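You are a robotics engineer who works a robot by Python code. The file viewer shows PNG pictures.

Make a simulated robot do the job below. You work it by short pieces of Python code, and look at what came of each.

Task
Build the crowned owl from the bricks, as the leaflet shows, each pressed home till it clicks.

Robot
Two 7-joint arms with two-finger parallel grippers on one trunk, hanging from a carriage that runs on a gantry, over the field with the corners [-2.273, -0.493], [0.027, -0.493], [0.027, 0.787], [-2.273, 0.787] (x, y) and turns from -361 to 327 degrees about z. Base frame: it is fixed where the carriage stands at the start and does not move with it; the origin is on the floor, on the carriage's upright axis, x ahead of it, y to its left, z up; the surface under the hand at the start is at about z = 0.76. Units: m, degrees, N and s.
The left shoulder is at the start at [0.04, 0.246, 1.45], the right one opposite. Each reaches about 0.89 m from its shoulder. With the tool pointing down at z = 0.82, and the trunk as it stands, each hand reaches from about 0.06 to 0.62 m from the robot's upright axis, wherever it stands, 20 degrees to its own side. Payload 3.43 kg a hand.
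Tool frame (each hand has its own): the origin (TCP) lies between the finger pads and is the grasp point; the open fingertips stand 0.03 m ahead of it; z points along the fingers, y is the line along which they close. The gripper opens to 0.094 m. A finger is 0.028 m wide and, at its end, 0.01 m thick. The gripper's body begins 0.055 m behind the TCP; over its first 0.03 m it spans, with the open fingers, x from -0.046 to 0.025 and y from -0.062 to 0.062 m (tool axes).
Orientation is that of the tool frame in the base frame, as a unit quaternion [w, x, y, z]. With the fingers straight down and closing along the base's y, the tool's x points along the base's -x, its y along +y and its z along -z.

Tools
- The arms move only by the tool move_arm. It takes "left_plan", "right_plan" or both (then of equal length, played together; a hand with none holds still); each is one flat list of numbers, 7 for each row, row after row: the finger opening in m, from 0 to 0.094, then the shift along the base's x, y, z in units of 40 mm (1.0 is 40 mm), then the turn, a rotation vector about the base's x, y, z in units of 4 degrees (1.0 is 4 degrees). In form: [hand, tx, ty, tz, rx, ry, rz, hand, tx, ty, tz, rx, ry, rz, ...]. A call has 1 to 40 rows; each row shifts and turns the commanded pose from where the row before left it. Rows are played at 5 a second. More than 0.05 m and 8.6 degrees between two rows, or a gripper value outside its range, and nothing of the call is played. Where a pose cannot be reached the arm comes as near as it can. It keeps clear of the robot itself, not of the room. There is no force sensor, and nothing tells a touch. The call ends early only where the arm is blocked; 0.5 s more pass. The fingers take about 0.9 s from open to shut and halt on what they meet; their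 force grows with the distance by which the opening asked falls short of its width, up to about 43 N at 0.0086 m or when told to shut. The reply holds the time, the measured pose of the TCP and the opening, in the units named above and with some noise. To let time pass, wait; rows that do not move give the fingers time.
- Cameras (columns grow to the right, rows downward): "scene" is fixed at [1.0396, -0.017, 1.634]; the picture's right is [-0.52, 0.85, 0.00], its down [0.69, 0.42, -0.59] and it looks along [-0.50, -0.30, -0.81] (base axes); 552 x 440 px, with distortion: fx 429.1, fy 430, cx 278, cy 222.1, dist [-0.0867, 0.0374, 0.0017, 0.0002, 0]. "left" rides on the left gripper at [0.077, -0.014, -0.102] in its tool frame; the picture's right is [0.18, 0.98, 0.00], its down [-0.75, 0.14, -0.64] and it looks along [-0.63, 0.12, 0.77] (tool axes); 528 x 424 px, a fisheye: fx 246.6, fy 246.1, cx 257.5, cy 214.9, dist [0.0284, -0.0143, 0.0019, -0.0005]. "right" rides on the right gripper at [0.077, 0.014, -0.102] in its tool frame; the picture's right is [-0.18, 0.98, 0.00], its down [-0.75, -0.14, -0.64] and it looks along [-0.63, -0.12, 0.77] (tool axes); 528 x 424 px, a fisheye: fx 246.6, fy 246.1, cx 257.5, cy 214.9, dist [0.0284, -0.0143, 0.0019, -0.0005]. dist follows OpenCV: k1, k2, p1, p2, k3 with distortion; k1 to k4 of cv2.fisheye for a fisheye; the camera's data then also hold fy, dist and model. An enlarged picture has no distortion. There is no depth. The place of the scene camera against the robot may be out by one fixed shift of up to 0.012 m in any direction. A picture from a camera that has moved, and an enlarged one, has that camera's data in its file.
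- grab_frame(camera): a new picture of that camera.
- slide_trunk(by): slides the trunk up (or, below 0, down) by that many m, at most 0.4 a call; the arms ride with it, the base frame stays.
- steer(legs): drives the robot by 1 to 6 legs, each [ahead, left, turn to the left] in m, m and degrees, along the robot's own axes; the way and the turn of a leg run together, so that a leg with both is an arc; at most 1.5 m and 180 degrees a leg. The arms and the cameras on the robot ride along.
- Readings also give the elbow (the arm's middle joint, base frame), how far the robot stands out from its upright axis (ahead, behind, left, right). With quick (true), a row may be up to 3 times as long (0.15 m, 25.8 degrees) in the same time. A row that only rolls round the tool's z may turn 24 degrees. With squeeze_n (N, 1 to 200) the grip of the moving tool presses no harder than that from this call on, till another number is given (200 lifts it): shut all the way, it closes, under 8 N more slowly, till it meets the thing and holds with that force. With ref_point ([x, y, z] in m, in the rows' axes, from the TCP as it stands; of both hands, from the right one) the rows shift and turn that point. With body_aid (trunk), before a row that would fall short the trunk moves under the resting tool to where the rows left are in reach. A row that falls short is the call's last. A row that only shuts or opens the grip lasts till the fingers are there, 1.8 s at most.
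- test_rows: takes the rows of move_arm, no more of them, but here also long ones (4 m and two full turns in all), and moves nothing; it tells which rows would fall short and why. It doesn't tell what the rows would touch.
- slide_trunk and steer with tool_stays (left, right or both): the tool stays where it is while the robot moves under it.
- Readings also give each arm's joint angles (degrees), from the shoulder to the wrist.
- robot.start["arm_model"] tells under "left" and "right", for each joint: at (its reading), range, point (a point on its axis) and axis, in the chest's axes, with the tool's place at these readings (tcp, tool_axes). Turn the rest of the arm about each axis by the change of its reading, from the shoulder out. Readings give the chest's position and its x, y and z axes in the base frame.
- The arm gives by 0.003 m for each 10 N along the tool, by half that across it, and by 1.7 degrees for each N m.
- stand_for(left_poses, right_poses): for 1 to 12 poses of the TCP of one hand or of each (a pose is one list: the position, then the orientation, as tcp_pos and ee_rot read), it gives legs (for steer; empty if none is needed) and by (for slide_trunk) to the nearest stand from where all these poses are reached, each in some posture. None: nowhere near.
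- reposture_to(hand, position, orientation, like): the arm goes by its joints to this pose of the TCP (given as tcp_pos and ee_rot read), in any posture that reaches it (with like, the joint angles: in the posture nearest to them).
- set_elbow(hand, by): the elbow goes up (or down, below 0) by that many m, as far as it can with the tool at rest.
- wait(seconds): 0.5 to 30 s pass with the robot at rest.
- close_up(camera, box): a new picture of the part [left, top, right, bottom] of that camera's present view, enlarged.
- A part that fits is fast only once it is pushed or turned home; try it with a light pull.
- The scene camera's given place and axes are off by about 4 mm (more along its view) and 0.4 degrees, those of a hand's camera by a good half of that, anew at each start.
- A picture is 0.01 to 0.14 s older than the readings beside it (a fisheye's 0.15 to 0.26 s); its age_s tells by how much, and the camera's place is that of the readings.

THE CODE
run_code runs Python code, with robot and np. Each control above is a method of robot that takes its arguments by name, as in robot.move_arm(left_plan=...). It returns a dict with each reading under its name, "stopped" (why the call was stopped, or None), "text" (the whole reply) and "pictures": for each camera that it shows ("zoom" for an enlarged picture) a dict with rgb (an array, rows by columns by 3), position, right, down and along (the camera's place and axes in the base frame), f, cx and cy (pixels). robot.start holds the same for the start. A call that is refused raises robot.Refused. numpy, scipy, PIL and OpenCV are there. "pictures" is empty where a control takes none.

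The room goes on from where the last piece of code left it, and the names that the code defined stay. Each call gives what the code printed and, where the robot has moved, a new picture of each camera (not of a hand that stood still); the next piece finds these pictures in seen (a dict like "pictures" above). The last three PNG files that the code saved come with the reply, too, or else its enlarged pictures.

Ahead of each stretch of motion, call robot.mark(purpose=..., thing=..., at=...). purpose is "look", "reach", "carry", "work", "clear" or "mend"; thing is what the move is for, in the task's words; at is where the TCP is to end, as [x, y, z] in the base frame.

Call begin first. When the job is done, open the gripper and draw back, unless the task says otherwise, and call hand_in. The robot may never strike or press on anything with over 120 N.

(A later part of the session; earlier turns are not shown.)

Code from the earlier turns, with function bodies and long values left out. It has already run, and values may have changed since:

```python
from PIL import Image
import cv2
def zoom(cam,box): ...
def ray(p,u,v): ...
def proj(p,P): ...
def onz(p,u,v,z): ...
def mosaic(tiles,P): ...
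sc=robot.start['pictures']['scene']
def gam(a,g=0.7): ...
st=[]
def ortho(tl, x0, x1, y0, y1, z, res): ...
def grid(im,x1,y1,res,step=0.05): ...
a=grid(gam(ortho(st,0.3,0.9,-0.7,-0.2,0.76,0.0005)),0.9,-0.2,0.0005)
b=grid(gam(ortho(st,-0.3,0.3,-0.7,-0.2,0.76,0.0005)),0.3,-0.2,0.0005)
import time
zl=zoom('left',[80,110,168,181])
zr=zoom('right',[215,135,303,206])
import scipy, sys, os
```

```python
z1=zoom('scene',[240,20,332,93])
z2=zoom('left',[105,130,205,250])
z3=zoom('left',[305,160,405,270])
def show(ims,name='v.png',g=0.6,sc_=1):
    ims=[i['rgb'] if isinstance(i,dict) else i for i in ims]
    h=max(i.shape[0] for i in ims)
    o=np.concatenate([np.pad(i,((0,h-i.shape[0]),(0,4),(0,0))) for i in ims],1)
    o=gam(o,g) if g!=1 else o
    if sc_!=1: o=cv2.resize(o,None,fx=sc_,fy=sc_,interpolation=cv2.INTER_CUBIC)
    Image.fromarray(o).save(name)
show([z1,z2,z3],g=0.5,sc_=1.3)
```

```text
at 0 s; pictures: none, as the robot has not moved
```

View /workdir/runs/start0/v.png

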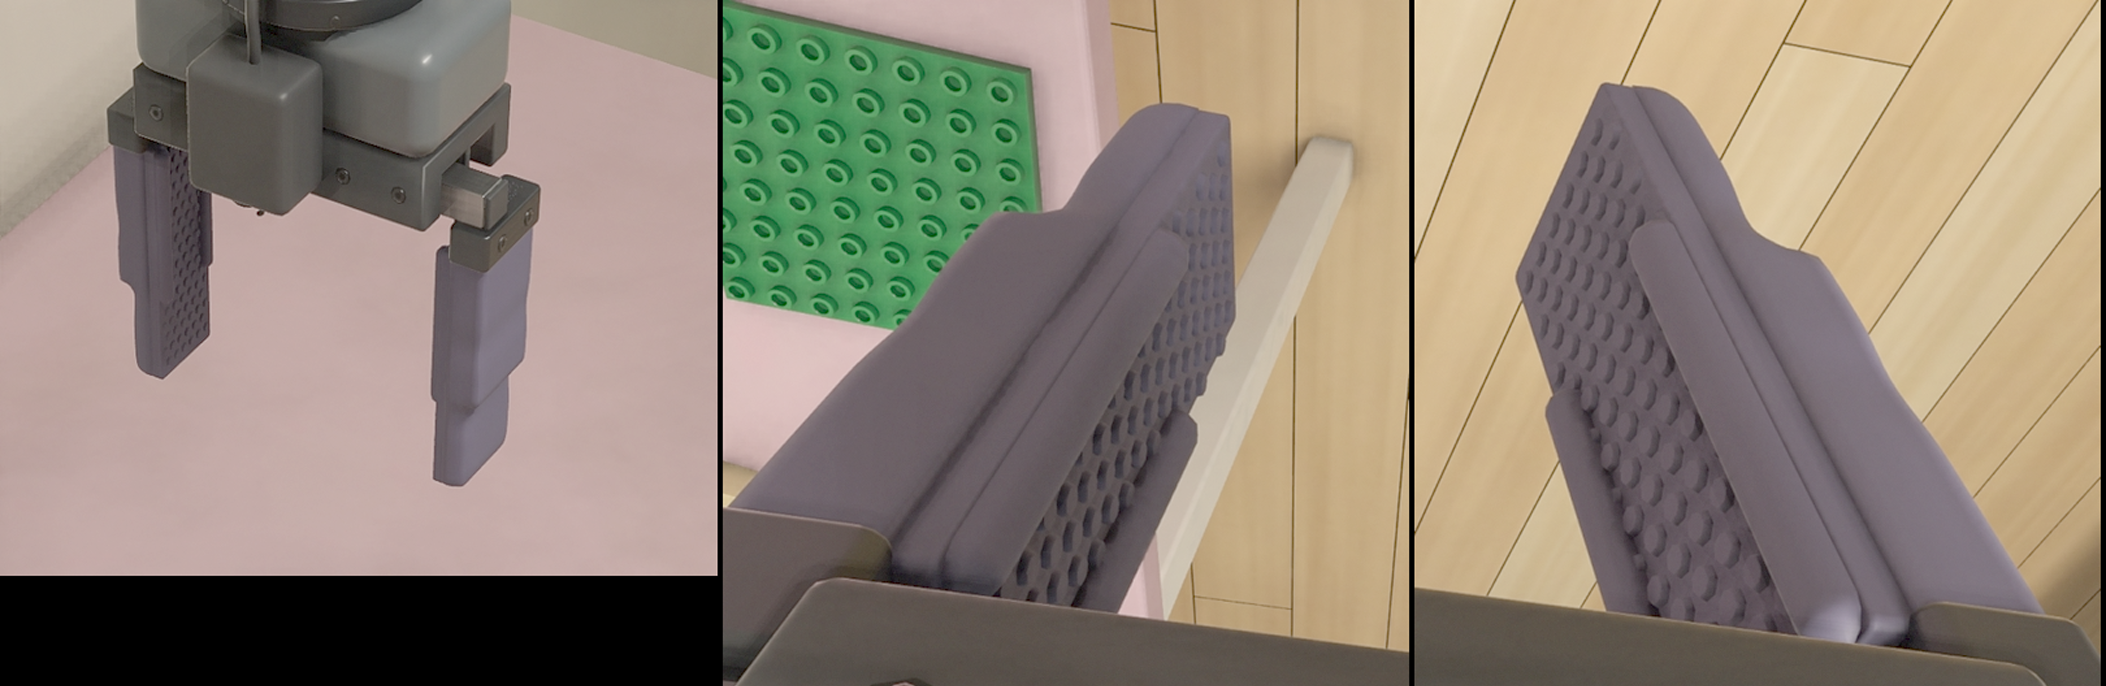

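```python
src='''
import numpy as np, cv2
from scipy.spatial.transform import Rotation as Rot
from scipy.optimize import least_squares
from scipy.ndimage import map_coordinates, gaussian_filter
D=dict(P=0.016,gap=0.0002,H=0.0192,Hp=0.0064,Hb=0.0064,ro=0.0048,ri=0.003,hs=0.0036,lip=0.0034,rr=0.0078,rr2=0.0158)
def Rz(a):
    a=np.radians(a);c,s=np.cos(a),np.sin(a);return np.array([[c,-s,0],[s,c,0],[0,0,1.]])
def T_of(R,t):
    T=np.eye(4);T[:3,:3]=R;T[:3,3]=t;return T
def Txy(x,y,z,yaw): return T_of(Rz(yaw),[x,y,z])
def T6(v): return T_of(Rot.from_rotvec(v[3:6]).as_matrix(),v[:3])
def app(T,P): return np.asarray(P,float)@T[:3,:3].T+T[:3,3]
def inv(T): return np.linalg.inv(T)
def yaw_of(T): return np.degrees(np.arctan2(T[1,0],T[0,0]))
def geom(kind,d=None):
    # origin: centre of the underside. slope: goes down toward +x
    d=d or D;k,nx,ny,hk=kind;P=d['P'];H=d[hk]
    a=nx*P/2-d['gap'];b=ny*P/2-d['gap']
    studs=[((i-(nx-1)/2)*P,(j-(ny-1)/2)*P) for i in range(nx) for j in range(ny)]
    segs=[];circ=[];planes=None;cyl=[]
    if k=='round':
        r=d['rr'] if nx==1 else d['rr2'];cyl.append((0,0,r,0,H));circ+=[(0,0,H,r,'top'),(0,0,0,r,'bot')]
    else:
        prof=[(-a,0),(a,0),(a,H),(-a,H)] if k=='box' else [(-a,0),(a,0),(a,d['lip']),(d.get('sx',0),H),(-a,H)]
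        if k=='slope': studs=[s for s in studs if s[0]<0]
        planes=[(0,1,0,b),(0,-1,0,b)]
        for i,(x0,z0) in enumerate(prof):
            x1,z1=prof[(i+1)%len(prof)];n=np.array([z1-z0,0,-(x1-x0)]);n/=np.linalg.norm(n)
            planes.append((*n,n[0]*x0+n[2]*z0))
            tag='bot' if z0==0 and z1==0 else 'edge'
            for s in(-b,b): segs.append(((x0,s,z0),(x1,s,z1),tag))
            segs.append(((x0,-b,z0),(x0,b,z0),'bot' if z0==0 else 'edge'))
        planes=np.array(planes)
    for (x,y) in studs:
        cyl.append((x,y,d['ro'],H,H+d['hs']))
        circ+=[(x,y,H+d['hs'],d['ri'],'hole'),(x,y,H+d['hs'],d['ro'],'stud'),(x,y,H,d['ro'],'foot')]
    return dict(segs=segs,circ=circ,planes=planes,cyl=cyl,H=H,a=a,b=b,studs=studs,kind=kind)
def samples(kind,d=None,nc=16,step=0.002):
    g=geom(kind,d);g0=geom(kind,D);Ps=[];Ts=[];tags=[]
    for (p,q,tag),(p0,q0,_) in zip(g['segs'],g0['segs']):
        p=np.array(p);q=np.array(q);n=max(1,int(np.linalg.norm(np.subtract(q0,p0))/step+0.5))
        t=(np.arange(n)+0.5)/n;Ps.append(p+t[:,None]*(q-p));Ts.append(np.tile((q-p)/np.linalg.norm(q-p),(n,1)));tags+=[tag]*n
    for (x,y,z,r,tag) in g['circ']:
        n=nc*3 if tag in('top','bot') else nc
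        t=(np.arange(n)+0.5)*2*np.pi/n
        Ps.append(np.stack([x+r*np.cos(t),y+r*np.sin(t),np.full(n,z)],1));Ts.append(np.stack([-np.sin(t),np.cos(t),0*t],1));tags+=[tag]*n
    return np.concatenate(Ps),np.concatenate(Ts),np.array(tags)
def boxg(lo,hi):
    pl=[(1,0,0,hi[0]),(-1,0,0,-lo[0]),(0,1,0,hi[1]),(0,-1,0,-lo[1]),(0,0,1,hi[2]),(0,0,-1,-lo[2])]
    return dict(planes=np.array(pl,float),cyl=[])
def hidden(g,T,C,P,eps=0.00008):
    Ti=inv(T);c=app(Ti,C);p=app(Ti,P);v=c-p;out=np.zeros(len(p),bool)
    if g['planes'] is not None:
        n=g['planes'][:,:3];dd=g['planes'][:,3]-eps
        num=dd-p@n.T;den=v@n.T;den=np.where(abs(den)<1e-12,1e-12,den);t=num/den
        t0=np.maximum(np.where(den<0,t,-np.inf).max(1),0);t1=np.minimum(np.where(den>0,t,np.inf).min(1),1)
        out|=t1>t0
    if len(g['cyl']):
        cy=np.array(g['cyl'],float);px=p[:,:1]-cy[:,0];py=p[:,1:2]-cy[:,1];r=cy[:,2]-eps
        A=(v[:,:1]**2+v[:,1:2]**2)+1e-15;B=px*v[:,:1]+py*v[:,1:2];Cc=px*px+py*py-r*r;disc=B*B-A*Cc
        s=np.sqrt(np.maximum(disc,0));ta=(-B-s)/A;tb=(-B+s)/A
        za=(cy[:,3]+eps-p[:,2:])/v[:,2:];zb=(cy[:,4]-eps-p[:,2:])/v[:,2:]
        t0=np.maximum(np.maximum(ta,np.minimum(za,zb)),0);t1=np.minimum(np.minimum(tb,np.maximum(za,zb)),1)
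        out|=((disc>0)&(t1>t0)).any(1)
    return out
def prep(pic,sig=0.8):
    if '_im' not in pic:
        a=255*(pic['rgb'].astype(np.float32)/255)**0.6
        pic['_im']=cv2.GaussianBlur(a,(0,0),sig)
    return pic['_im']
def search(pic,uv,nrm,R,thr=1.2):
    im=prep(pic);s=np.arange(-R-1,R+1.01,0.5);tg=np.stack([-nrm[:,1],nrm[:,0]],1);pr=0
    for o in(-1.2,0,1.2):
        q=(uv[:,None,:]+s[None,:,None]*nrm[:,None,:]+o*tg[:,None,:]).astype(np.float32)
        pr=pr+cv2.remap(im,q[...,0],q[...,1],cv2.INTER_CUBIC,borderMode=cv2.BORDER_REPLICATE)/3
    g=np.linalg.norm(pr[:,2:]-pr[:,:-2],axis=2)/np.sqrt(3);s=s[1:-1]
    pk=(g[:,1:-1]>=g[:,:-2])&(g[:,1:-1]>g[:,2:])
    sc=np.where(pk,g[:,1:-1]*np.exp(-0.5*(s[1:-1]/(0.6*R))**2),0);i=sc.argmax(1)+1;n=np.arange(len(uv))
    a,b,c=g[n,i-1],g[n,i],g[n,i+1];off=s[i]+0.25*(a-c)/np.minimum(a-2*b+c,-1e-6)
    ok=(sc.max(1)>0)&(b>thr)
    return off,np.where(ok,np.minimum(b/6,1),0)
'''
open('lib1.py','w').write(src);exec(src)
WT=dict(hole=1,stud=0.6,foot=0.3,edge=1,bot=0.5,top=1)
def visible(pic,kind,T,occ,d=None,mar=3):
    P,Tn,tags=samples(kind,d);W=app(T,P);C=np.array(pic['position'])
    uv=proj(pic,W);h,w=pic['rgb'].shape[:2]
    ok=(uv[:,0]>mar)&(uv[:,0]<w-1-mar)&(uv[:,1]>mar)&(uv[:,1]<h-1-mar)
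    i=np.where(ok)[0]
    for g,Tg in [(geom(kind,d),T)]+list(occ):
        if len(i): i=i[~hidden(g,Tg,C,W[i])]
    return i,P,Tn,tags
def match(pic,kind,T,R,occ=(),d=None,wt=None):
    wt=wt or WT
    i,P,Tn,tags=visible(pic,kind,T,occ,d)
    i=i[np.array([wt.get(t,0)>0 for t in tags[i]],bool)] if len(i) else i
    if len(i)==0: return None
    uv=proj(pic,app(T,P[i]));u2=proj(pic,app(T,P[i]+1e-4*Tn[i]));t=u2-uv;t/=np.linalg.norm(t,axis=1,keepdims=True)+1e-12
    n=np.stack([-t[:,1],t[:,0]],1)
    off,w=search(pic,uv,n,R);w=w*np.array([wt[t] for t in tags[i]]);k=w>0
    return dict(i=i[k],P=P[i][k],uv=(uv+off[:,None]*n)[k],n=n[k],w=w[k],tags=tags[i][k])
def res(pic,m,T,P=None):
    return ((proj(pic,app(T,m['P'] if P is None else P))-m['uv'])*m['n']).sum(1)
def fit(pics,kind,f,x0,Rs=(8,5,3,2,2),occ=(),wt=None,prior=None,d=None):
    x=np.array(x0,float)
    for R in Rs:
        ms=[(p,match(p,kind,f(x),R,occ,d,wt)) for p in pics];ms=[(p,m) for p,m in ms if m is not None and len(m['w'])]
        w=np.concatenate([m['w'] for p,m in ms])
        for it in range(4):
            F=lambda x:np.concatenate([res(p,m,f(x)) for p,m in ms])
            r=F(x);c=max(0.5,R/4);ww=np.sqrt(w/(1+(r/c)**2))
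            J=np.stack([(F(x+1e-3*e)-r)/1e-3 for e in np.eye(len(x))],1)
            A=J*ww[:,None];b=-r*ww
            if prior is not None:
                A=np.vstack([A,np.diag(1/np.array(prior))]);b=np.r_[b,(np.array(x0)-x)/np.array(prior)]
            x=x+np.linalg.lstsq(A,b,rcond=None)[0]
    r=F(x)
    return x,dict(n=len(r),med=round(float(np.median(abs(r))),2),inl=round(float((abs(r)<0.8).mean()),2),sd=np.sqrt(np.diag(np.linalg.pinv(A.T@A))).round(3)),ms
def draw(pic,items,occ=(),s=2,g=0.6,d=None):
    im=cv2.resize(gam(pic['rgb'],g),None,fx=s,fy=s,interpolation=cv2.INTER_CUBIC)
    for it in items:
        kind,T=it[:2];col=it[2] if len(it)>2 else (0,255,255)
        i,P,Tn,tags=visible(pic,kind,T,occ,d)
        for u,v in proj(pic,app(T,P[i])): cv2.circle(im,(int(round(((u+.5)*s-.5)*16)),int(round(((v+.5)*s-.5)*16))),12,col,-1,cv2.LINE_AA,4)
    return im
def zoom_at(cam,full,P,half=None):
    u,v=proj(full,P)
    if cam=='scene': w,h=(92,73) if half is None else (2*half,2*half*0.8)
    else: w=h=88 if half is None else 2*half
    H_,W_=full['rgb'].shape[:2]
    x0=np.clip(u-w/2,0,W_-w);y0=np.clip(v-h/2,0,H_-h)
    return zoom(cam,[int(x0),int(y0),int(x0)+w,int(y0)+h])
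BASE=('box',8,8,'Hb');B26=('box',6,2,'H');B22=('box',2,2,'H');B24=('box',4,2,'H');B13=('box',3,1,'H');P23=('box',2,3,'Hp');P26=('box',6,2,'Hp');SL=('slope',2,2,'H');R1=('round',1,1,'H');R2=('round',2,2,'H');RP=('round',2,2,'Hp')
fmm=lambda x:Txy(x[0]/1e3,x[1]/1e3,x[2]/1e3,x[3])
zb=zoom_at('scene',sc,[0.638,-0.334,0.765])
x,info,ms=fit([zb],BASE,fmm,[639.5,-332.5,761,-2.7],Rs=(10,8,5,3,2,2));print(x,info)
xb_s=x
show([draw(zb,[(BASE,fmm(x))],s=3)],g=1)
print(zb['f'])
```

```text
[ 643.17727706 -329.17050088  768.50415887   -3.0015756 ] {'n': 3000, 'med': 0.29, 'inl': 0.91, 'sd': array([0.102, 0.082, 0.225, 0.017])}
2564.0
at 0 s; pictures: v.png
```

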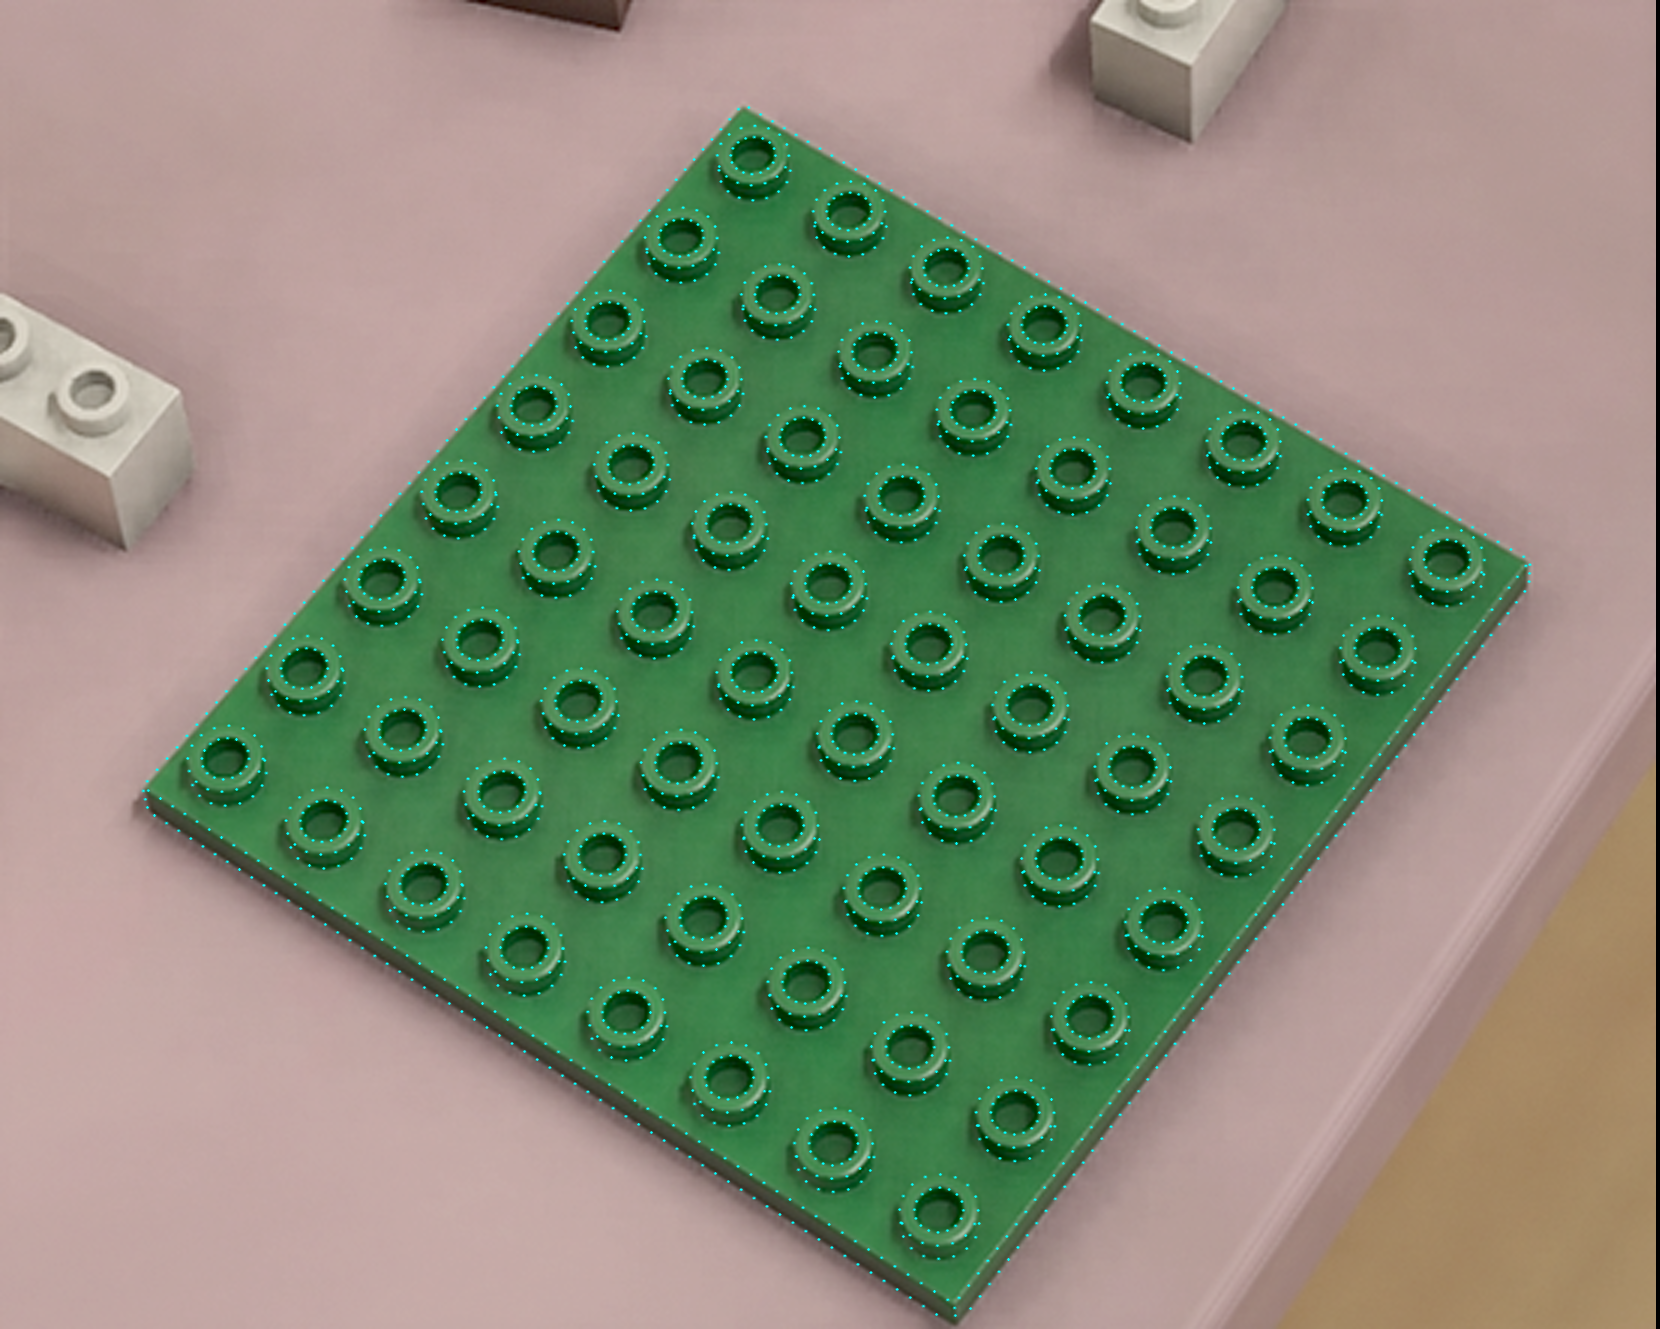

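View /workdir/runs/start0/v.png

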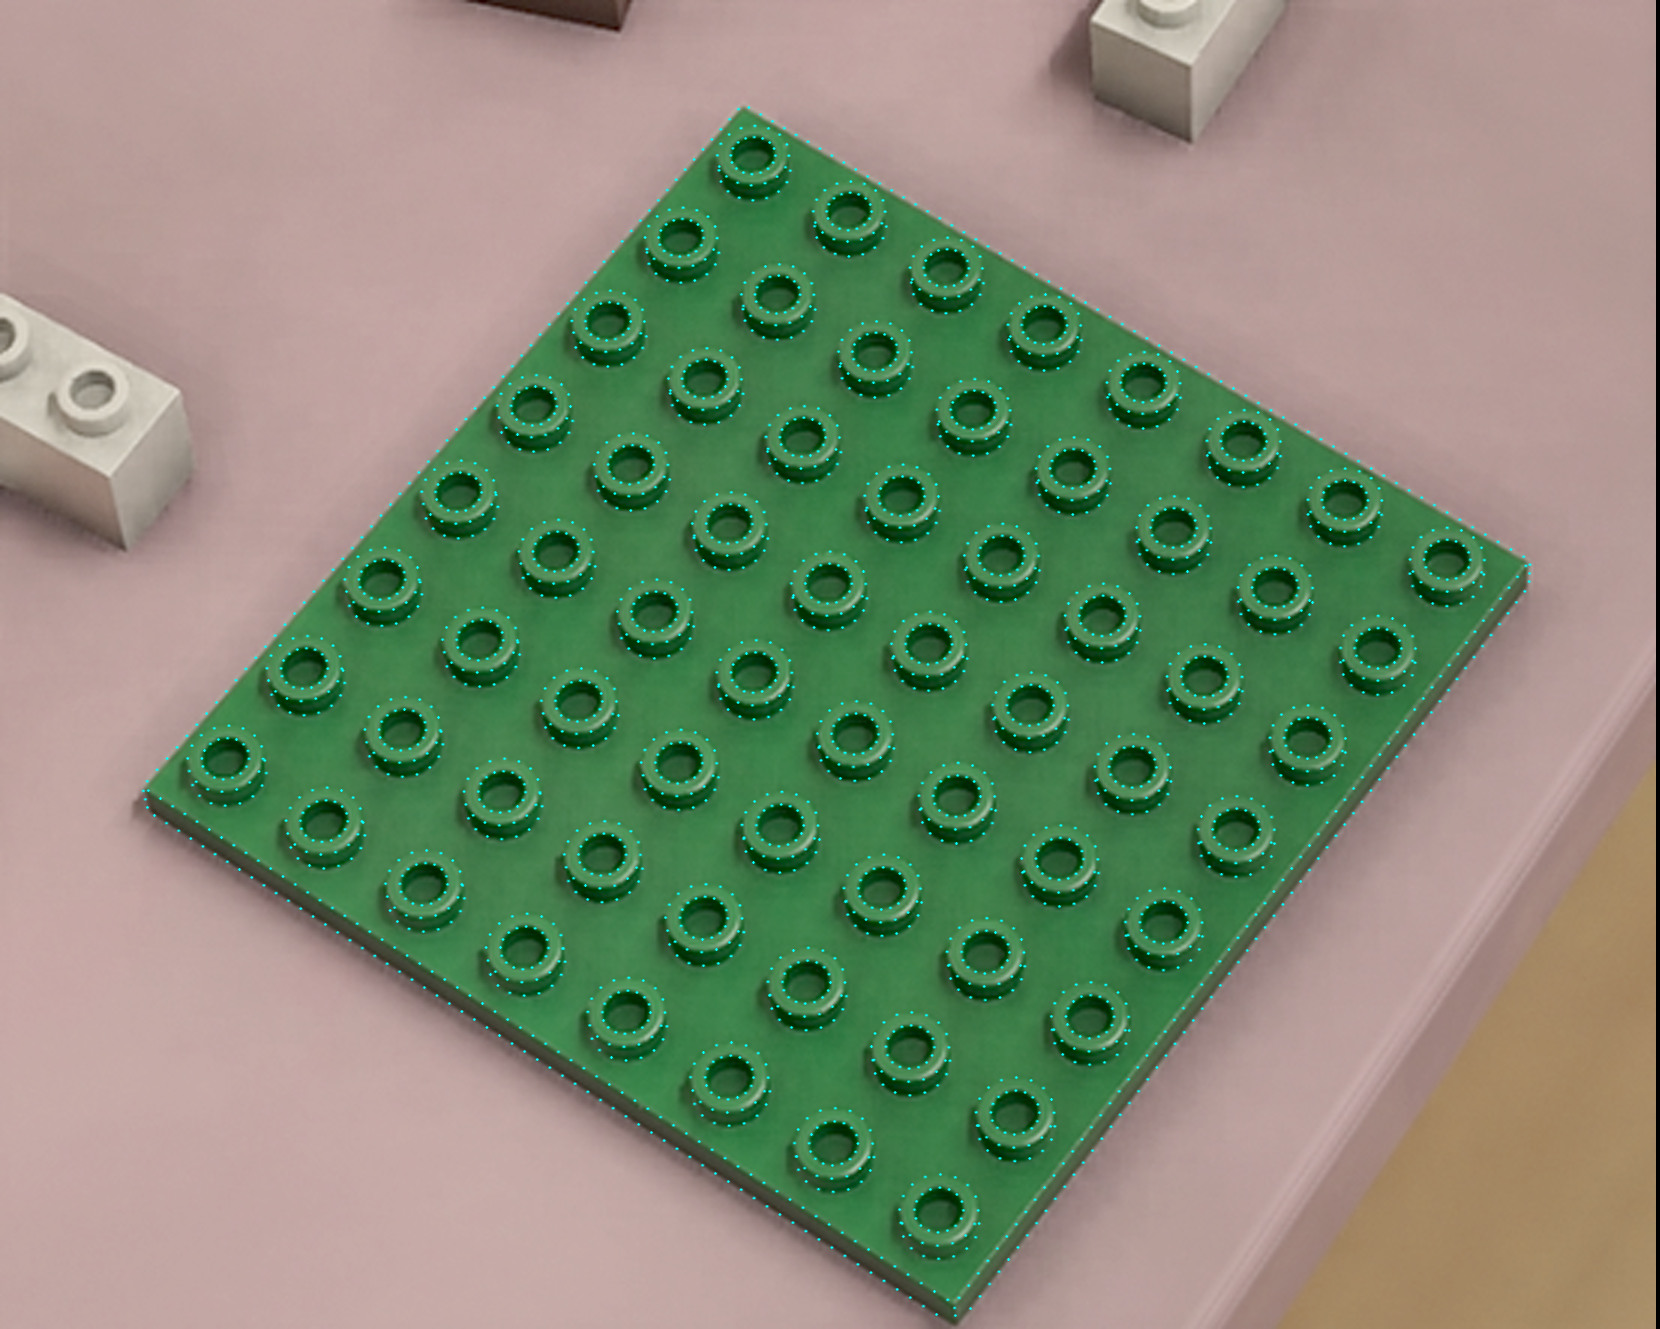

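```python
# first guesses from the top view made at z=0.76 (scene camera's own frame)
G={'blk':(B26,-0.189,-0.343,-9),'or1':(P23,0.7305,-0.448,48),'or2':(P23,0.3005,-0.352,30),'brA':(B26,0.434,-0.389,-77),'brB':(B26,0.454,-0.512,75),
'b22a':(B22,0.2375,-0.4245,45),'b22b':(B22,0.0315,-0.3615,28),'t22':(B22,0.8175,-0.4275,-15),'t24':(B24,0.1205,-0.3535,-23),
'sl1':(SL,0.5565,-0.4385,-73),'sl2':(SL,0.3755,-0.279,143),'sl3':(SL,0.345,-0.4245,85),'sl4':(SL,0.0145,-0.303,-101),'p26':(P26,0.6,-0.5445,13),
'osl':(SL,-0.0615,-0.4025,90),'r1a':(R1,0.8405,-0.278,0),'r1b':(R1,-0.0905,-0.326,0),'w1':(B13,0.662,-0.451,90),'w2':(B13,0.5175,-0.349,3),'yel':(R2,-0.008,-0.433,-12),'red':(RP,0.107,-0.557,10)}
ZS=0.7685;Cs=np.array(sc['position'])
SP={};SZ={};ims=[]
for n,(k,x,y,a) in G.items():
    q=np.array([x,y,0.76]);q=Cs+(q-Cs)*(Cs[2]-ZS)/(Cs[2]-0.76)
    SZ[n]=zoom_at('scene',sc,q+[0,0,0.01])
    f=lambda v:Txy(v[0]/1e3,v[1]/1e3,ZS,v[2])
    v,info,ms=fit([SZ[n]],k,f,[q[0]*1e3,q[1]*1e3,a],Rs=(10,8,6,4,3,2,2),prior=[20,20,30])
    SP[n]=v;print(n,v.round(1),info)
    im=draw(SZ[n],[(k,f(v))],s=1.5,g=0.5);u,w=(proj(SZ[n],app(f(v),[0,0,0.01]))*1.5).astype(int)
    im=np.pad(im,((200,200),(200,200),(0,0)));ims.append(im[w+200-150:w+200+150,u+200-150:u+200+150])
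Image.fromarray(np.concatenate([np.concatenate(ims[i*7:i*7+7],1) for i in range(3)],0)).save('v.png')
time.sleep(0.5)
```

```text
blk [-177.9 -339.8   -9.6] {'n': 701, 'med': 0.39, 'inl': 0.89, 'sd': array([0.075, 0.048, 0.091])}
or1 [ 733.6 -443.1   49.1] {'n': 374, 'med': 0.36, 'inl': 0.86, 'sd': array([0.043, 0.045, 0.16 ])}
or2 [ 307.2 -351.1   33. ] {'n': 364, 'med': 0.36, 'inl': 0.8, 'sd': array([0.062, 0.055, 0.213])}
brA [ 438.1 -383.6  -77.4] {'n': 709, 'med': 0.34, 'inl': 0.91, 'sd': array([0.039, 0.036, 0.076])}
brB [ 459.7 -505.4   74.1] {'n': 714, 'med': 0.36, 'inl': 0.89, 'sd': array([0.038, 0.043, 0.071])}
b22a [ 245.7 -419.3   43.5] {'n': 276, 'med': 0.37, 'inl': 0.84, 'sd': array([0.079, 0.068, 0.287])}
b22b [  43.  -357.8   29.4] {'n': 283, 'med': 0.36, 'inl': 0.88, 'sd': array([0.094, 0.067, 0.283])}
t22 [ 819.1 -422.5  -14.5] {'n': 290, 'med': 0.35, 'inl': 0.87, 'sd': array([0.04 , 0.052, 0.185])}
t24 [ 127.3 -348.5  -23. ] {'n': 499, 'med': 0.38, 'inl': 0.87, 'sd': array([0.063, 0.051, 0.143])}
sl1 [ 561.4 -433.1  -72.5] {'n': 209, 'med': 0.29, 'inl': 0.8, 'sd': array([0.081, 0.06 , 0.267])}
sl2 [ 382.8 -276.6  142.5] {'n': 201, 'med': 0.42, 'inl': 0.84, 'sd': array([0.083, 0.082, 0.34 ])}
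sl3 [ 352.3 -419.1   84.5] {'n': 214, 'med': 0.42, 'inl': 0.81, 'sd': array([0.087, 0.07 , 0.36 ])}
sl4 [  24.5 -298.1 -101.1] {'n': 215, 'med': 0.29, 'inl': 0.86, 'sd': array([0.124, 0.067, 0.325])}
p26 [ 605.2 -538.9   12.7] {'n': 692, 'med': 0.4, 'inl': 0.92, 'sd': array([0.04 , 0.037, 0.071])}
osl [ -50.  -396.5   90.3] {'n': 109, 'med': 0.56, 'inl': 0.58, 'sd': array([0.235, 0.135, 0.726])}
r1a [ 842.5 -275.3  -10.6] {'n': 114, 'med': 0.25, 'inl': 0.95, 'sd': array([0.062, 0.064, 1.592])}
r1b [ -79.5 -323.3  -16.7] {'n': 105, 'med': 0.22, 'inl': 0.83, 'sd': array([0.158, 0.126, 2.234])}
w1 [ 666.1 -445.3   89.9] {'n': 238, 'med': 0.36, 'inl': 0.89, 'sd': array([0.049, 0.066, 0.171])}
w2 [ 523.2 -345.1    2.6] {'n': 247, 'med': 0.35, 'inl': 0.91, 'sd': array([0.07 , 0.049, 0.176])}
yel [   2.5 -428.6  -12.9] {'n': 209, 'med': 0.39, 'inl': 0.83, 'sd': array([0.109, 0.097, 0.572])}
red [ 116.4 -551.7    8.7] {'n': 221, 'med': 0.44, 'inl': 0.81, 'sd': array([0.103, 0.095, 0.562])}
at 0 s; pictures: none, as the robot has not moved
```

View /workdir/runs/start0/v.png

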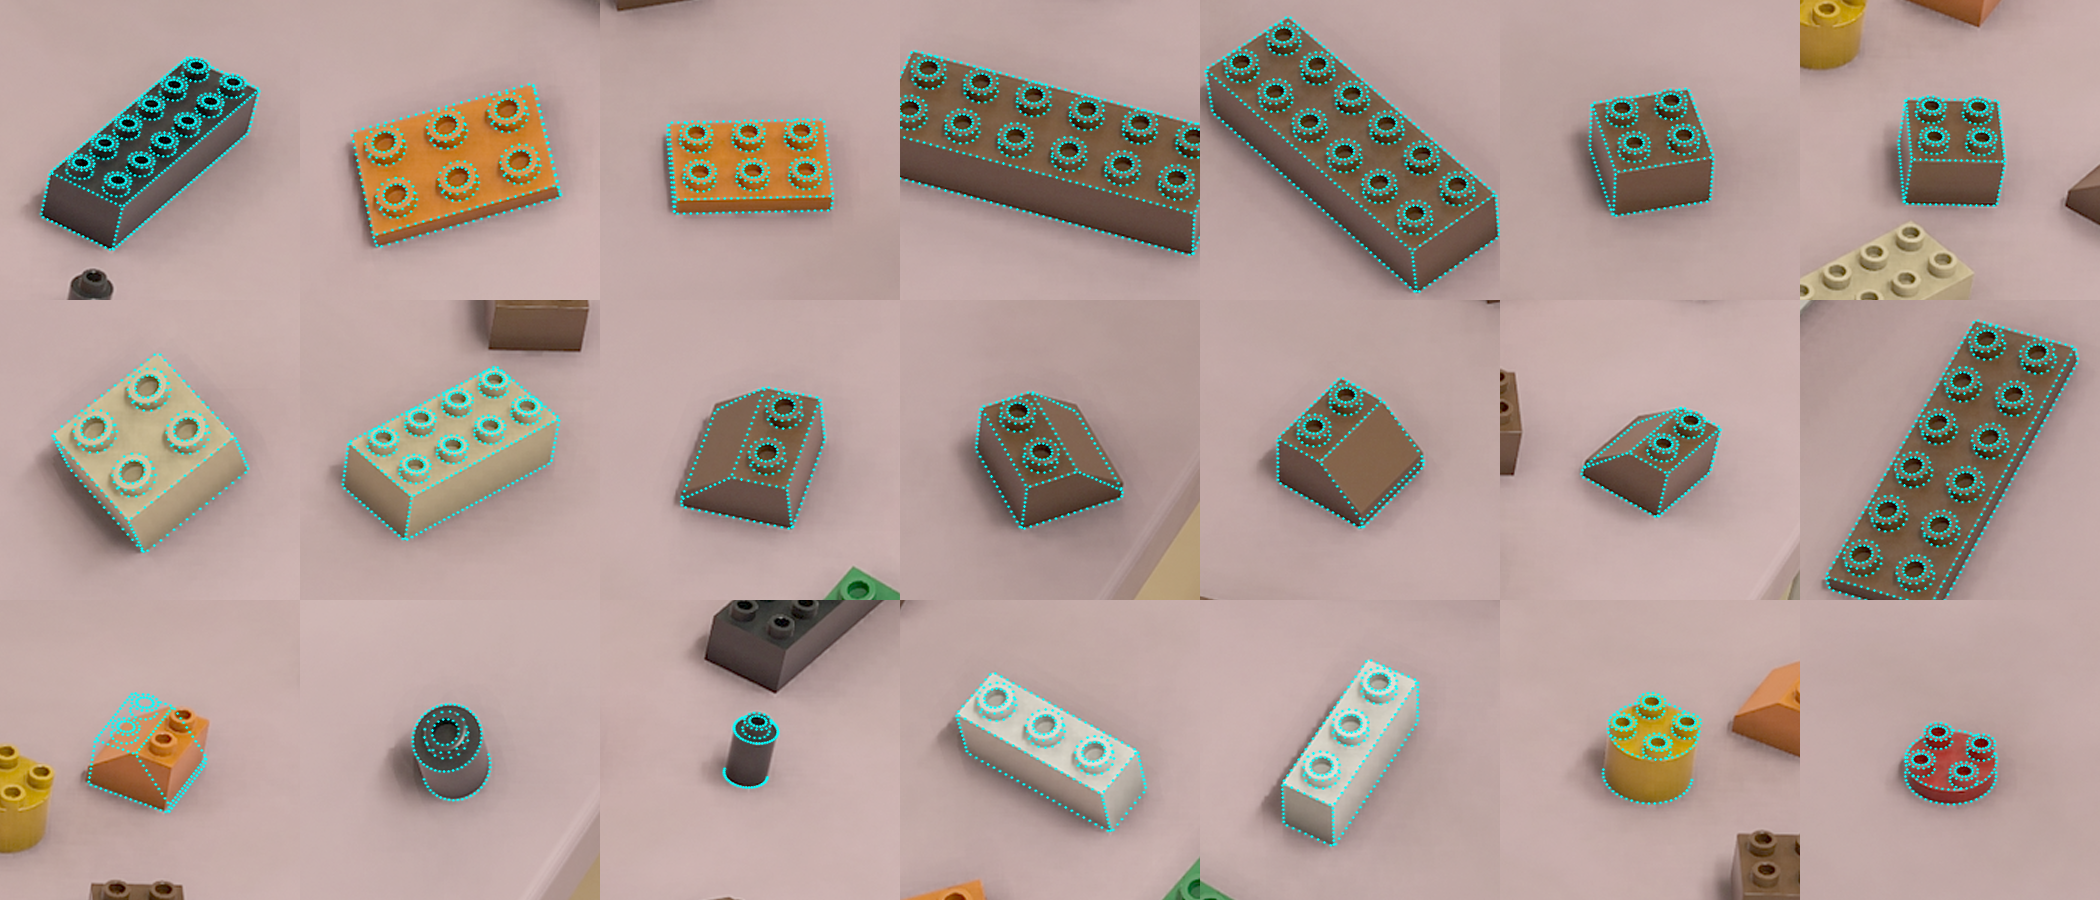

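```python
KIND={n:G[n][0] for n in G};KIND['base']=BASE
fS=lambda v:Txy(v[0]/1e3,v[1]/1e3,ZS,v[2])
v,info,_=fit([SZ['osl']],SL,fS,[-50,-396.5,-90],Rs=(10,8,6,4,3,2,2));SP['osl']=v;print(v,info)
SP['base']=xb_s[[0,1,3]];SZ['base']=zb
names=list(SP);dk=['gap','H','Hp','Hb','ro','ri','hs','lip','rr','rr2']
def dims_fit(iters=2):
    global ZS
    dd=dict(D);tilt=np.zeros(3)
    for it in range(iters):
        def pose(v,t):
            T=fS(v);T[2,3]+=t[0]/1e3+t[1]*(T[0,3]-0.6)/1e3+t[2]*(T[1,3]+0.35)/1e3
            T[:3,:3]=Rot.from_rotvec([t[2]/1e3,-t[1]/1e3,0]).as_matrix()@T[:3,:3];return T
        M={n:match(SZ[n],KIND[n],pose(SP[n],tilt),2.5,d=dd) for n in names}
        def F(x):
            d=dict(dd);d.update({k:x[i]/1e3 for i,k in enumerate(dk)});t=x[len(dk):len(dk)+3];o=[];S={k:samples(k,d)[0] for k in set(KIND.values())}
            for j,n in enumerate(names):
                v=x[len(dk)+3+3*j:][:3];m=M[n];o.append(res(SZ[n],m,pose(v,t),S[KIND[n]][m['i']])*np.sqrt(m['w']))
            return np.concatenate(o+[(x-x0)*0.01])
        x0=np.r_[[dd[k]*1e3 for k in dk],tilt,np.concatenate([SP[n] for n in names])]
        r=least_squares(F,x0,loss='soft_l1',f_scale=0.4,max_nfev=8);x=r.x
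        dd.update({k:x[i]/1e3 for i,k in enumerate(dk)});tilt=x[len(dk):len(dk)+3]
        for j,n in enumerate(names): SP[n]=x[len(dk)+3+3*j:][:3]
        print({k:round(dd[k]*1e3,2) for k in dk},tilt.round(2),np.median(abs(r.fun)))
    return dd,tilt,{n:pose(SP[n],tilt) for n in names}
dd,tilt,ST=dims_fit(3)
```

```text
[ -50.41739733 -398.01472374  -90.41574601] {'n': 206, 'med': 0.32, 'inl': 0.75, 'sd': array([0.144, 0.075, 0.342])}
{'gap': np.float64(0.29), 'H': np.float64(18.86), 'Hp': np.float64(5.92), 'Hb': np.float64(6.08), 'ro': np.float64(4.58), 'ri': np.float64(2.9), 'hs': np.float64(4.21), 'lip': np.float64(5.38), 'rr': np.float64(7.63), 'rr2': np.float64(15.5)} [-0.17 -0.15 -2.5 ] 0.11953046102648282
{'gap': np.float64(0.29), 'H': np.float64(18.81), 'Hp': np.float64(5.88), 'Hb': np.float64(6.07), 'ro': np.float64(4.57), 'ri': np.float64(2.9), 'hs': np.float64(4.24), 'lip': np.float64(6.69), 'rr': np.float64(7.68), 'rr2': np.float64(15.56)} [-0.27 -0.3  -2.7 ] 0.1085678625345723
{'gap': np.float64(0.29), 'H': np.float64(18.81), 'Hp': np.float64(5.86), 'Hb': np.float64(6.07), 'ro': np.float64(4.57), 'ri': np.float64(2.9), 'hs': np.float64(4.25), 'lip': np.float64(6.68), 'rr': np.float64(7.67), 'rr2': np.float64(15.57)} [-0.26 -0.24 -2.7 ] 0.10864203786823223
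at 0 s; pictures: none, as the robot has not moved
```

```python
D.update({k:float(v) for k,v in dd.items()})
def tool_T(r,h='left'):
    q=r[h+'_ee_rot'];return T_of(Rot.from_quat([q[1],q[2],q[3],q[0]]).as_matrix(),r[h+'_tcp_pos'])
def cam_T(p): return T_of(np.array([p['right'],p['down'],p['along']]).T,p['position'])
def hand_occ(Tt,w,m=0.0015):
    o=[]
    for s in(1,-1):
        for (z0,z1,th,hw,ins) in((0.003,0.030,0.010,0.014,0),(-0.06,0.006,0.017,0.0155,0.001)):
            ys=sorted([s*(w/2-m-ins),s*(w/2+th+m)]);o.append((boxg((-hw-m,ys[0],z0),(hw+m,ys[1],z1+m)),Tt))
    o.append((boxg((-0.046,-0.07,-0.095),(0.025,0.07,-0.052)),Tt))
    return o
def layout_fit(pics,items,T0=np.eye(4),Rs=(14,10,6,4,3,2,2),occ=(),ctr=(0.5,-0.4,0.76)):
    x=np.zeros(6);Cc=T_of(np.eye(3),ctr)
    f=lambda x:Cc@T6(x/1e3)@inv(Cc)@T0
    for R in Rs:
        M=[(p,Tn,match(p,k,f(x)@Tn,R,occ)) for p in pics for k,Tn in items];M=[m for m in M if m[2] is not None and len(m[2]['w'])>8]
        F=lambda x:np.concatenate([res(p,m,f(x)@Tn)*np.sqrt(m['w']) for p,Tn,m in M]+[x*0.02])
        r=least_squares(F,x,loss='cauchy',f_scale=max(.4,R/5),max_nfev=10);x=r.x
    print(x.round(2),len(r.fun),np.median(abs(r.fun)).round(2));return f(x)
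S0=robot.start
HZ={}
for h,ns in(('left',['base','w2','sl1','sl2','brA','brB','p26','sl3']),('right',['brA','brB','sl1','sl2','sl3','or2','b22a','p26'])):
    HZ[h]=[zoom_at(h,S0['pictures'][h],ST[n][:3,3]+[-0.004,-0.004,0]) for n in ns]
T0=T_of(np.eye(3),[-0.004,-0.003,-0.008])
for h in HZ:
    z=HZ[h][1];show([draw(z,[(KIND[n],T0@ST[n]) for n in names],s=1) for z in HZ[h][:4]],h+'.png',g=1)
time.sleep(1)
```

```text
at 0 s; pictures: none, as the robot has not moved
```

View /workdir/runs/start0/left.png

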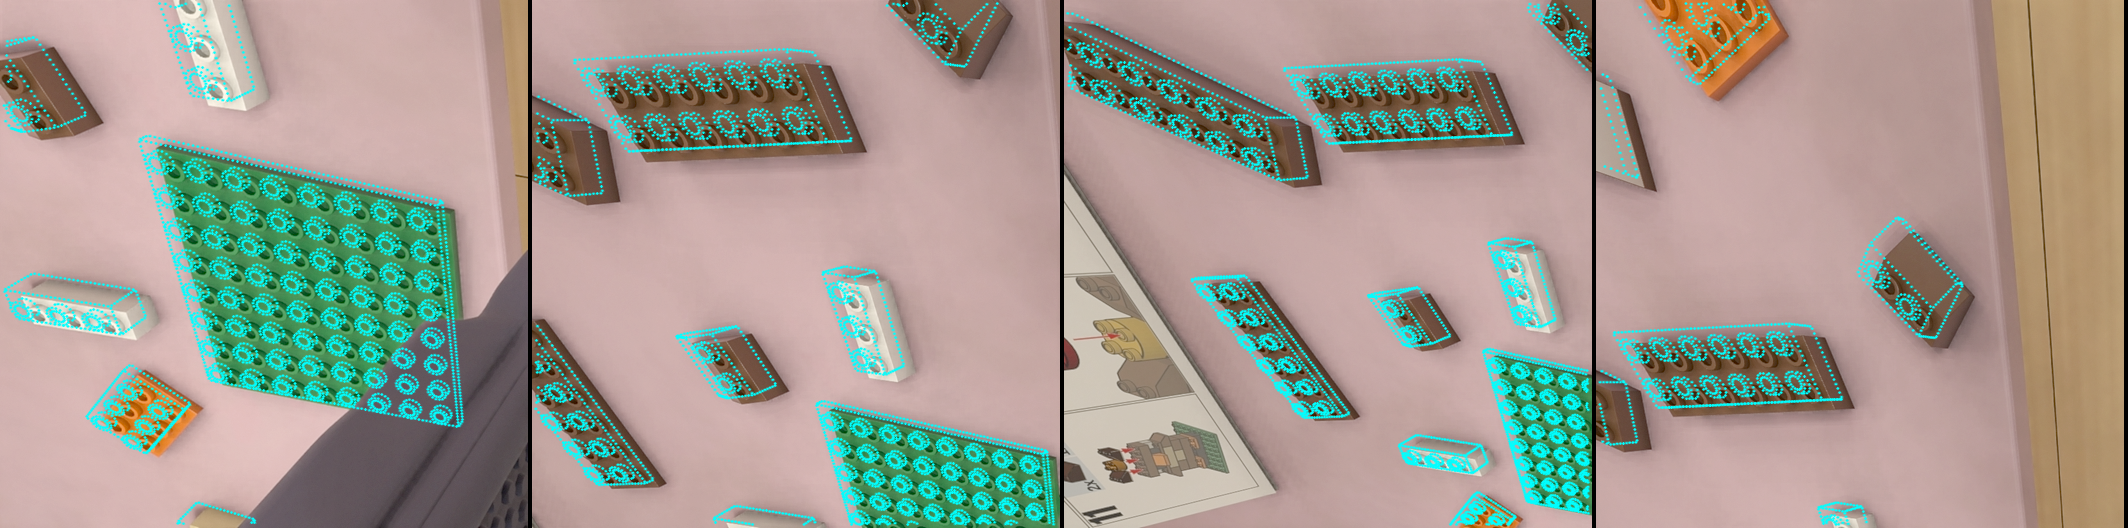

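View /workdir/runs/start0/right.png

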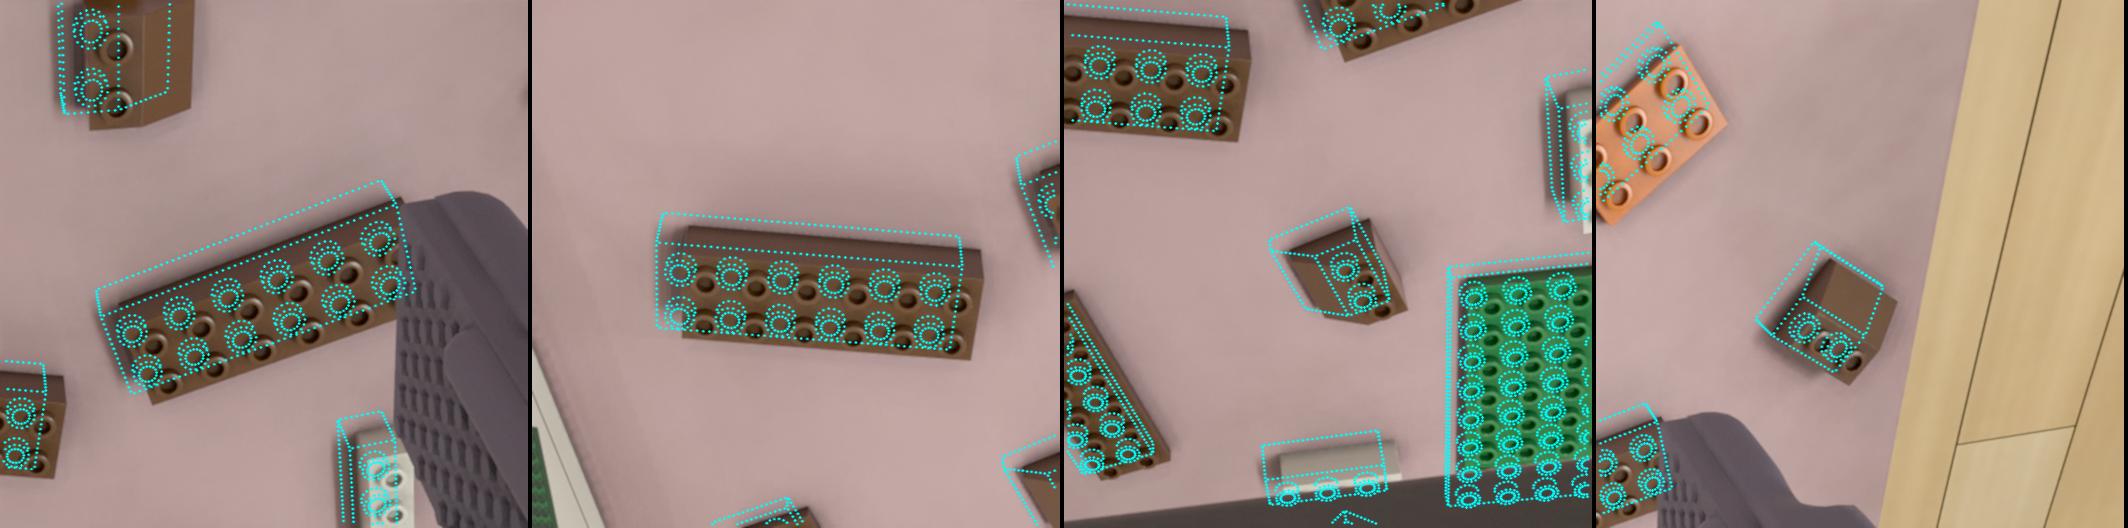

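```python
T0=T_of(np.eye(3),[-0.004+0.005,-0.003+0.0075,-0.008])
TL={}
for h in HZ:
    occ=hand_occ(tool_T(S0,h),0.094,0.003)
    TL[h]=layout_fit(HZ[h],[(KIND[n],ST[n]) for n in names],T0,occ=occ,Rs=(10,8,6,4,3,2,2))
    for n in('base','brA','b22a'): print(h,n,((TL[h]@ST[n])[:3,3]*1e3).round(1),yaw_of(TL[h]@ST[n]).round(2),(TL[h]@ST[n])[:3,2].round(4))
show([draw(z,[(KIND[n],TL[h]@ST[n]) for n in names],s=1) for h in HZ for z in HZ[h][:2]],'v.png',g=1)
```

```text
[-1.72 -2.45 -1.84  4.16  1.66 -2.73] 24494 0.2
left base [ 642.6 -327.5  758.4] -3.12 [ 0.0019 -0.0015  1.    ]
left brA [ 437.3 -381.4  758.7] -77.44 [ 0.0019 -0.0015  1.    ]
left b22a [ 245.1 -416.4  759. ] 43.58 [ 0.0019 -0.0015  1.    ]
[ 1.74 -0.97 -0.81  4.58 -2.63 -1.51] 6575 0.33
right base [ 646.  -325.9  760.1] -3.05 [-0.0024 -0.0019  1.    ]
right brA [ 440.8 -380.   759.5] -77.37 [-0.0024 -0.0019  1.    ]
right b22a [ 248.6 -415.2  759. ] 43.65 [-0.0024 -0.0019  1.    ]
at 0 s; pictures: none, as the robot has not moved
```

```python
ZT=0.7597
W={}
for n in names:
    a=TL['left']@ST[n];b=TL['right']@ST[n];p_=(a[:3,3]+b[:3,3])/2
    W[n]=Txy(p_[0],p_[1],ZT,(yaw_of(a)+yaw_of(b))/2)
R0=np.diag([-1.,1,-1])
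def tp(x,y,z,psi): return T_of(Rz(psi)@R0,[x,y,z])
def pose7(T):
    q=Rot.from_matrix(T[:3,:3]).as_quat();return [float(v) for v in np.r_[T[:3,3],q[3],q[:3]]]
AM=robot.start['arm_model']
def fk(q,h='left',full=False):
    m=AM[h];T=np.eye(4);pts=[]
    for i in range(7):
        R=Rot.from_rotvec(np.radians(q[i]-m['at'][i])*np.array(m['axis'][i])).as_matrix();p=np.array(m['point'][i])
        pts.append(app(T,p));T=T@T_of(R,p-R@p)
    T=T@T_of(np.array(m['tool_axes']).T,m['tcp'])
    return (T,np.array(pts)) if full else T
RG=np.array(AM['left']['range'])
def ik(Tc,Tt,q0,h='left'):
    Td=inv(Tc)@Tt;mid=RG.mean(1);half=(RG[:,1]-RG[:,0])/2
    def F(q):
        T=fk(q,h);return np.r_[(T[:3,3]-Td[:3,3])*1000,Rot.from_matrix(T[:3,:3]@Td[:3,:3].T).as_rotvec()*200,0.5*((q-mid)/half)**3]
    r=least_squares(F,np.clip(q0,RG[:,0]+1,RG[:,1]-1),bounds=(RG[:,0],RG[:,1]),max_nfev=60);return r.x,np.linalg.norm(r.fun[:6])
PSI=dict(blk=-9.6,or1=49,or2=33,brA=-77.4,brB=-106,b22a=-46.5,b22b=-60.6,t22=-14.5,t24=-23,sl1=-72.5,sl2=-37.5,sl3=-95.5,sl4=-101,p26=12.7,osl=89.6,r1a=-3,r1b=-60,w1=-90,w2=2.6,yel=-13,red=-81)
poses=[(n,tp(*W[n][:2,3],ZT+0.034,PSI[n])) for n in PSI]+[('lo',tp(0.644,-0.327,0.80,-3)),('hi',tp(0.644,-0.327,0.98,-3)),('x',tp(0.644,-0.327,0.90,-93)),('x2',tp(0.644,-0.327,0.90,87))]
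sel=[pose7(T) for n,T in poses if n in('blk','t22','r1a','sl2','or2','sl4','red','lo','hi','osl','or1','brB')]
print(robot.stand_for(left_poses=sel)['text'])
for (y0,hd,zc) in[(-0.08,-85,1.22),(-0.14,-85,1.27)]:
    Tc=Txy(0.025,y0,zc,hd);print('stand',y0,hd,zc)
    for n,T in poses:
        q,e=ik(Tc,T,np.array([20,40,-20,90,10,-60,0.]));print('  %5s'%n,q.round(0),round(e,1),app(Tc,fk(q,full=True)[1][3]).round(2))
```

```text
legs: [[0.0267, -0.375, 0.0], [0.0, 0.0, -60.0]]
by: -0.2
stand -0.08 -85 1.22
    blk [  13.  -19.  -74.   83.   28. -107.  123.] 0.0 [ 0.14 -0.19  0.92]
    or1 [  25.   26.   35.   63.   30. -100.   62.] 0.0 [ 0.45 -0.23  0.96]
    or2 [ -20.   17.  -13.  131.   34. -111.  104.] 0.0 [ 0.36 -0.01  0.9 ]
    brA [ -11.    7.   14.  120.   26. -112.  -29.] 0.0 [ 0.32 -0.06  0.89]
    brB [   9.    8.   13.   98.   16. -110.  -50.] 0.0 [ 0.33 -0.18  0.89]
   b22a [  -7.   11.  -20.  121.   22. -112.   39.] 0.0 [ 0.33 -0.08  0.88]
   b22b [   1.    8.  -54.  117.   15. -112.   64.] 0.0 [ 0.3  -0.12  0.88]
    t22 [ 33.  41.  44.  37. -28. -87.  41.] 0.0 [ 0.53 -0.23  1.03]
    t24 [  -6.   17.  -46.  126.   21. -111.   90.] 0.0 [ 0.35 -0.08  0.89]
    sl1 [   6.    9.   30.   99.   14. -110.  -31.] 0.0 [ 0.35 -0.16  0.89]
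    sl2 [ -33.   11.    5.  137.   41. -108.   10.] 0.0 [0.33 0.06 0.93]
    sl3 [  -9.    9.   -2.  120.   24. -112.  -30.] 0.0 [ 0.33 -0.07  0.88]
    sl4 [  -1.   11.  -62.  122.   11. -112.   36.] 0.0 [ 0.31 -0.1   0.88]
    p26 [  25.   16.   25.   73.   13. -102.   56.] 0.0 [ 0.39 -0.25  0.94]
    osl [   5.   -8.  -51.  100.   -3. -110. -131.] 0.0 [ 0.21 -0.15  0.89]
    r1a [ 17.  35.  59.  58.  16. -97.   1.] 0.0 [ 0.5  -0.17  0.98]
    r1b [   7.   -4.  -69.  104.   15. -111.   80.] 0.0 [ 0.23 -0.15  0.89]
     w1 [ 39.  69. -47.  66. -78. -12.  74.] 0.0 [ 0.59 -0.18  1.12]
     w2 [  -9.    5.   30.  116.   24. -112.   36.] 0.0 [ 0.32 -0.07  0.88]
    yel [  11.   -1.  -55.  102.   25. -111.  103.] 0.0 [ 0.25 -0.18  0.89]
    red [  17.   -2.  -32.   91.   24. -109.   13.] 0.0 [ 0.25 -0.23  0.91]
     lo [   3.    9.   49.  101.   10. -111.   23.] 0.0 [ 0.36 -0.13  0.89]
     hi [   7.   10.   53.  121.    0. -115.   29.] 76.0 [ 0.36 -0.15  0.9 ]
      x [   6.    9.   53.  113.    0. -115.  -61.] 36.9 [ 0.35 -0.15  0.89]
     x2 [ -2. 114. -34. 107. -49.  13. -83.] 0.0 [ 0.59 -0.1   1.34]
stand -0.14 -85 1.27
    blk [   8.  -16.  -81.   82.   31. -100.  126.] 0.0 [ 0.16 -0.22  0.96]
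    or1 [ 18.  22.  43.  66.  35. -95.  52.] 0.0 [ 0.43 -0.26  0.99]
    or2 [-32.  16. -14. 130.  45. -98.  94.] 0.0 [ 0.35 -0.01  0.97]
    brA [ -21.    4.   14.  120.   39. -104.  -43.] 0.0 [ 0.3  -0.06  0.94]
    brB [  -1.    6.   14.  102.   25. -104.  -60.] 0.0 [ 0.32 -0.18  0.93]
   b22a [ -18.   16.  -24.  123.   32. -102.   35.] 0.0 [ 0.35 -0.08  0.95]
   b22b [  -4.   15.  -61.  118.   16. -103.   71.] 0.0 [ 0.33 -0.14  0.94]
    t22 [ 23.  42.  50.  36. -39. -81.  48.] 0.0 [ 0.53 -0.25  1.06]
    t24 [ -10.   25.  -56.  126.   31. -101.   91.] 0.0 [ 0.39 -0.11  0.95]
    sl1 [  -2.    6.   33.  101.   25. -104.  -45.] 0.0 [ 0.33 -0.17  0.93]
    sl2 [-40.  -1.   8. 133.  54. -95. -13.] 0.0 [0.26 0.04 0.99]
    sl3 [ -20.    9.   -3.  121.   36. -103.  -40.] 0.0 [ 0.32 -0.07  0.94]
    sl4 [  -5.   18.  -69.  120.    7. -102.   47.] 0.0 [ 0.35 -0.13  0.94]
    p26 [ 16.  13.  29.  78.  21. -99.  45.] 0.0 [ 0.37 -0.26  0.96]
    osl [  -1.   -3.  -55.  101.  -11. -103. -120.] 0.0 [ 0.23 -0.17  0.93]
    r1a [  9.  36.  74.  52. -30. -89.  35.] 0.0 [ 0.5  -0.19  1.02]
    r1b [   3.    1.  -75.  104.   12. -103.   88.] 0.0 [ 0.25 -0.18  0.93]
     w1 [ 10.  69. -20.  72. -74. -17.  70.] 0.0 [ 0.59 -0.18  1.14]
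     w2 [ -16.    1.   32.  115.   38. -105.   19.] 0.0 [ 0.29 -0.09  0.94]
    yel [   5.    5.  -61.  104.   28. -104.  106.] 0.0 [ 0.28 -0.2   0.93]
    red [   7.    1.  -35.   97.   24. -103.   15.] 0.0 [ 0.27 -0.23  0.94]
     lo [  -2.    5.   53.  100.   20. -104.    9.] 0.0 [ 0.33 -0.16  0.93]
     hi [   3.    5.   60.  123.    0. -115.   21.] 55.2 [ 0.33 -0.19  0.94]
      x [-60.  68.  53. 104. -84. -13.  77.] 0.0 [ 0.59 -0.05  1.2 ]
     x2 [  6. 112. -53. 110. -40.   7. -87.] 0.0 [ 0.6  -0.14  1.38]
at 0 s; pictures: scene
```

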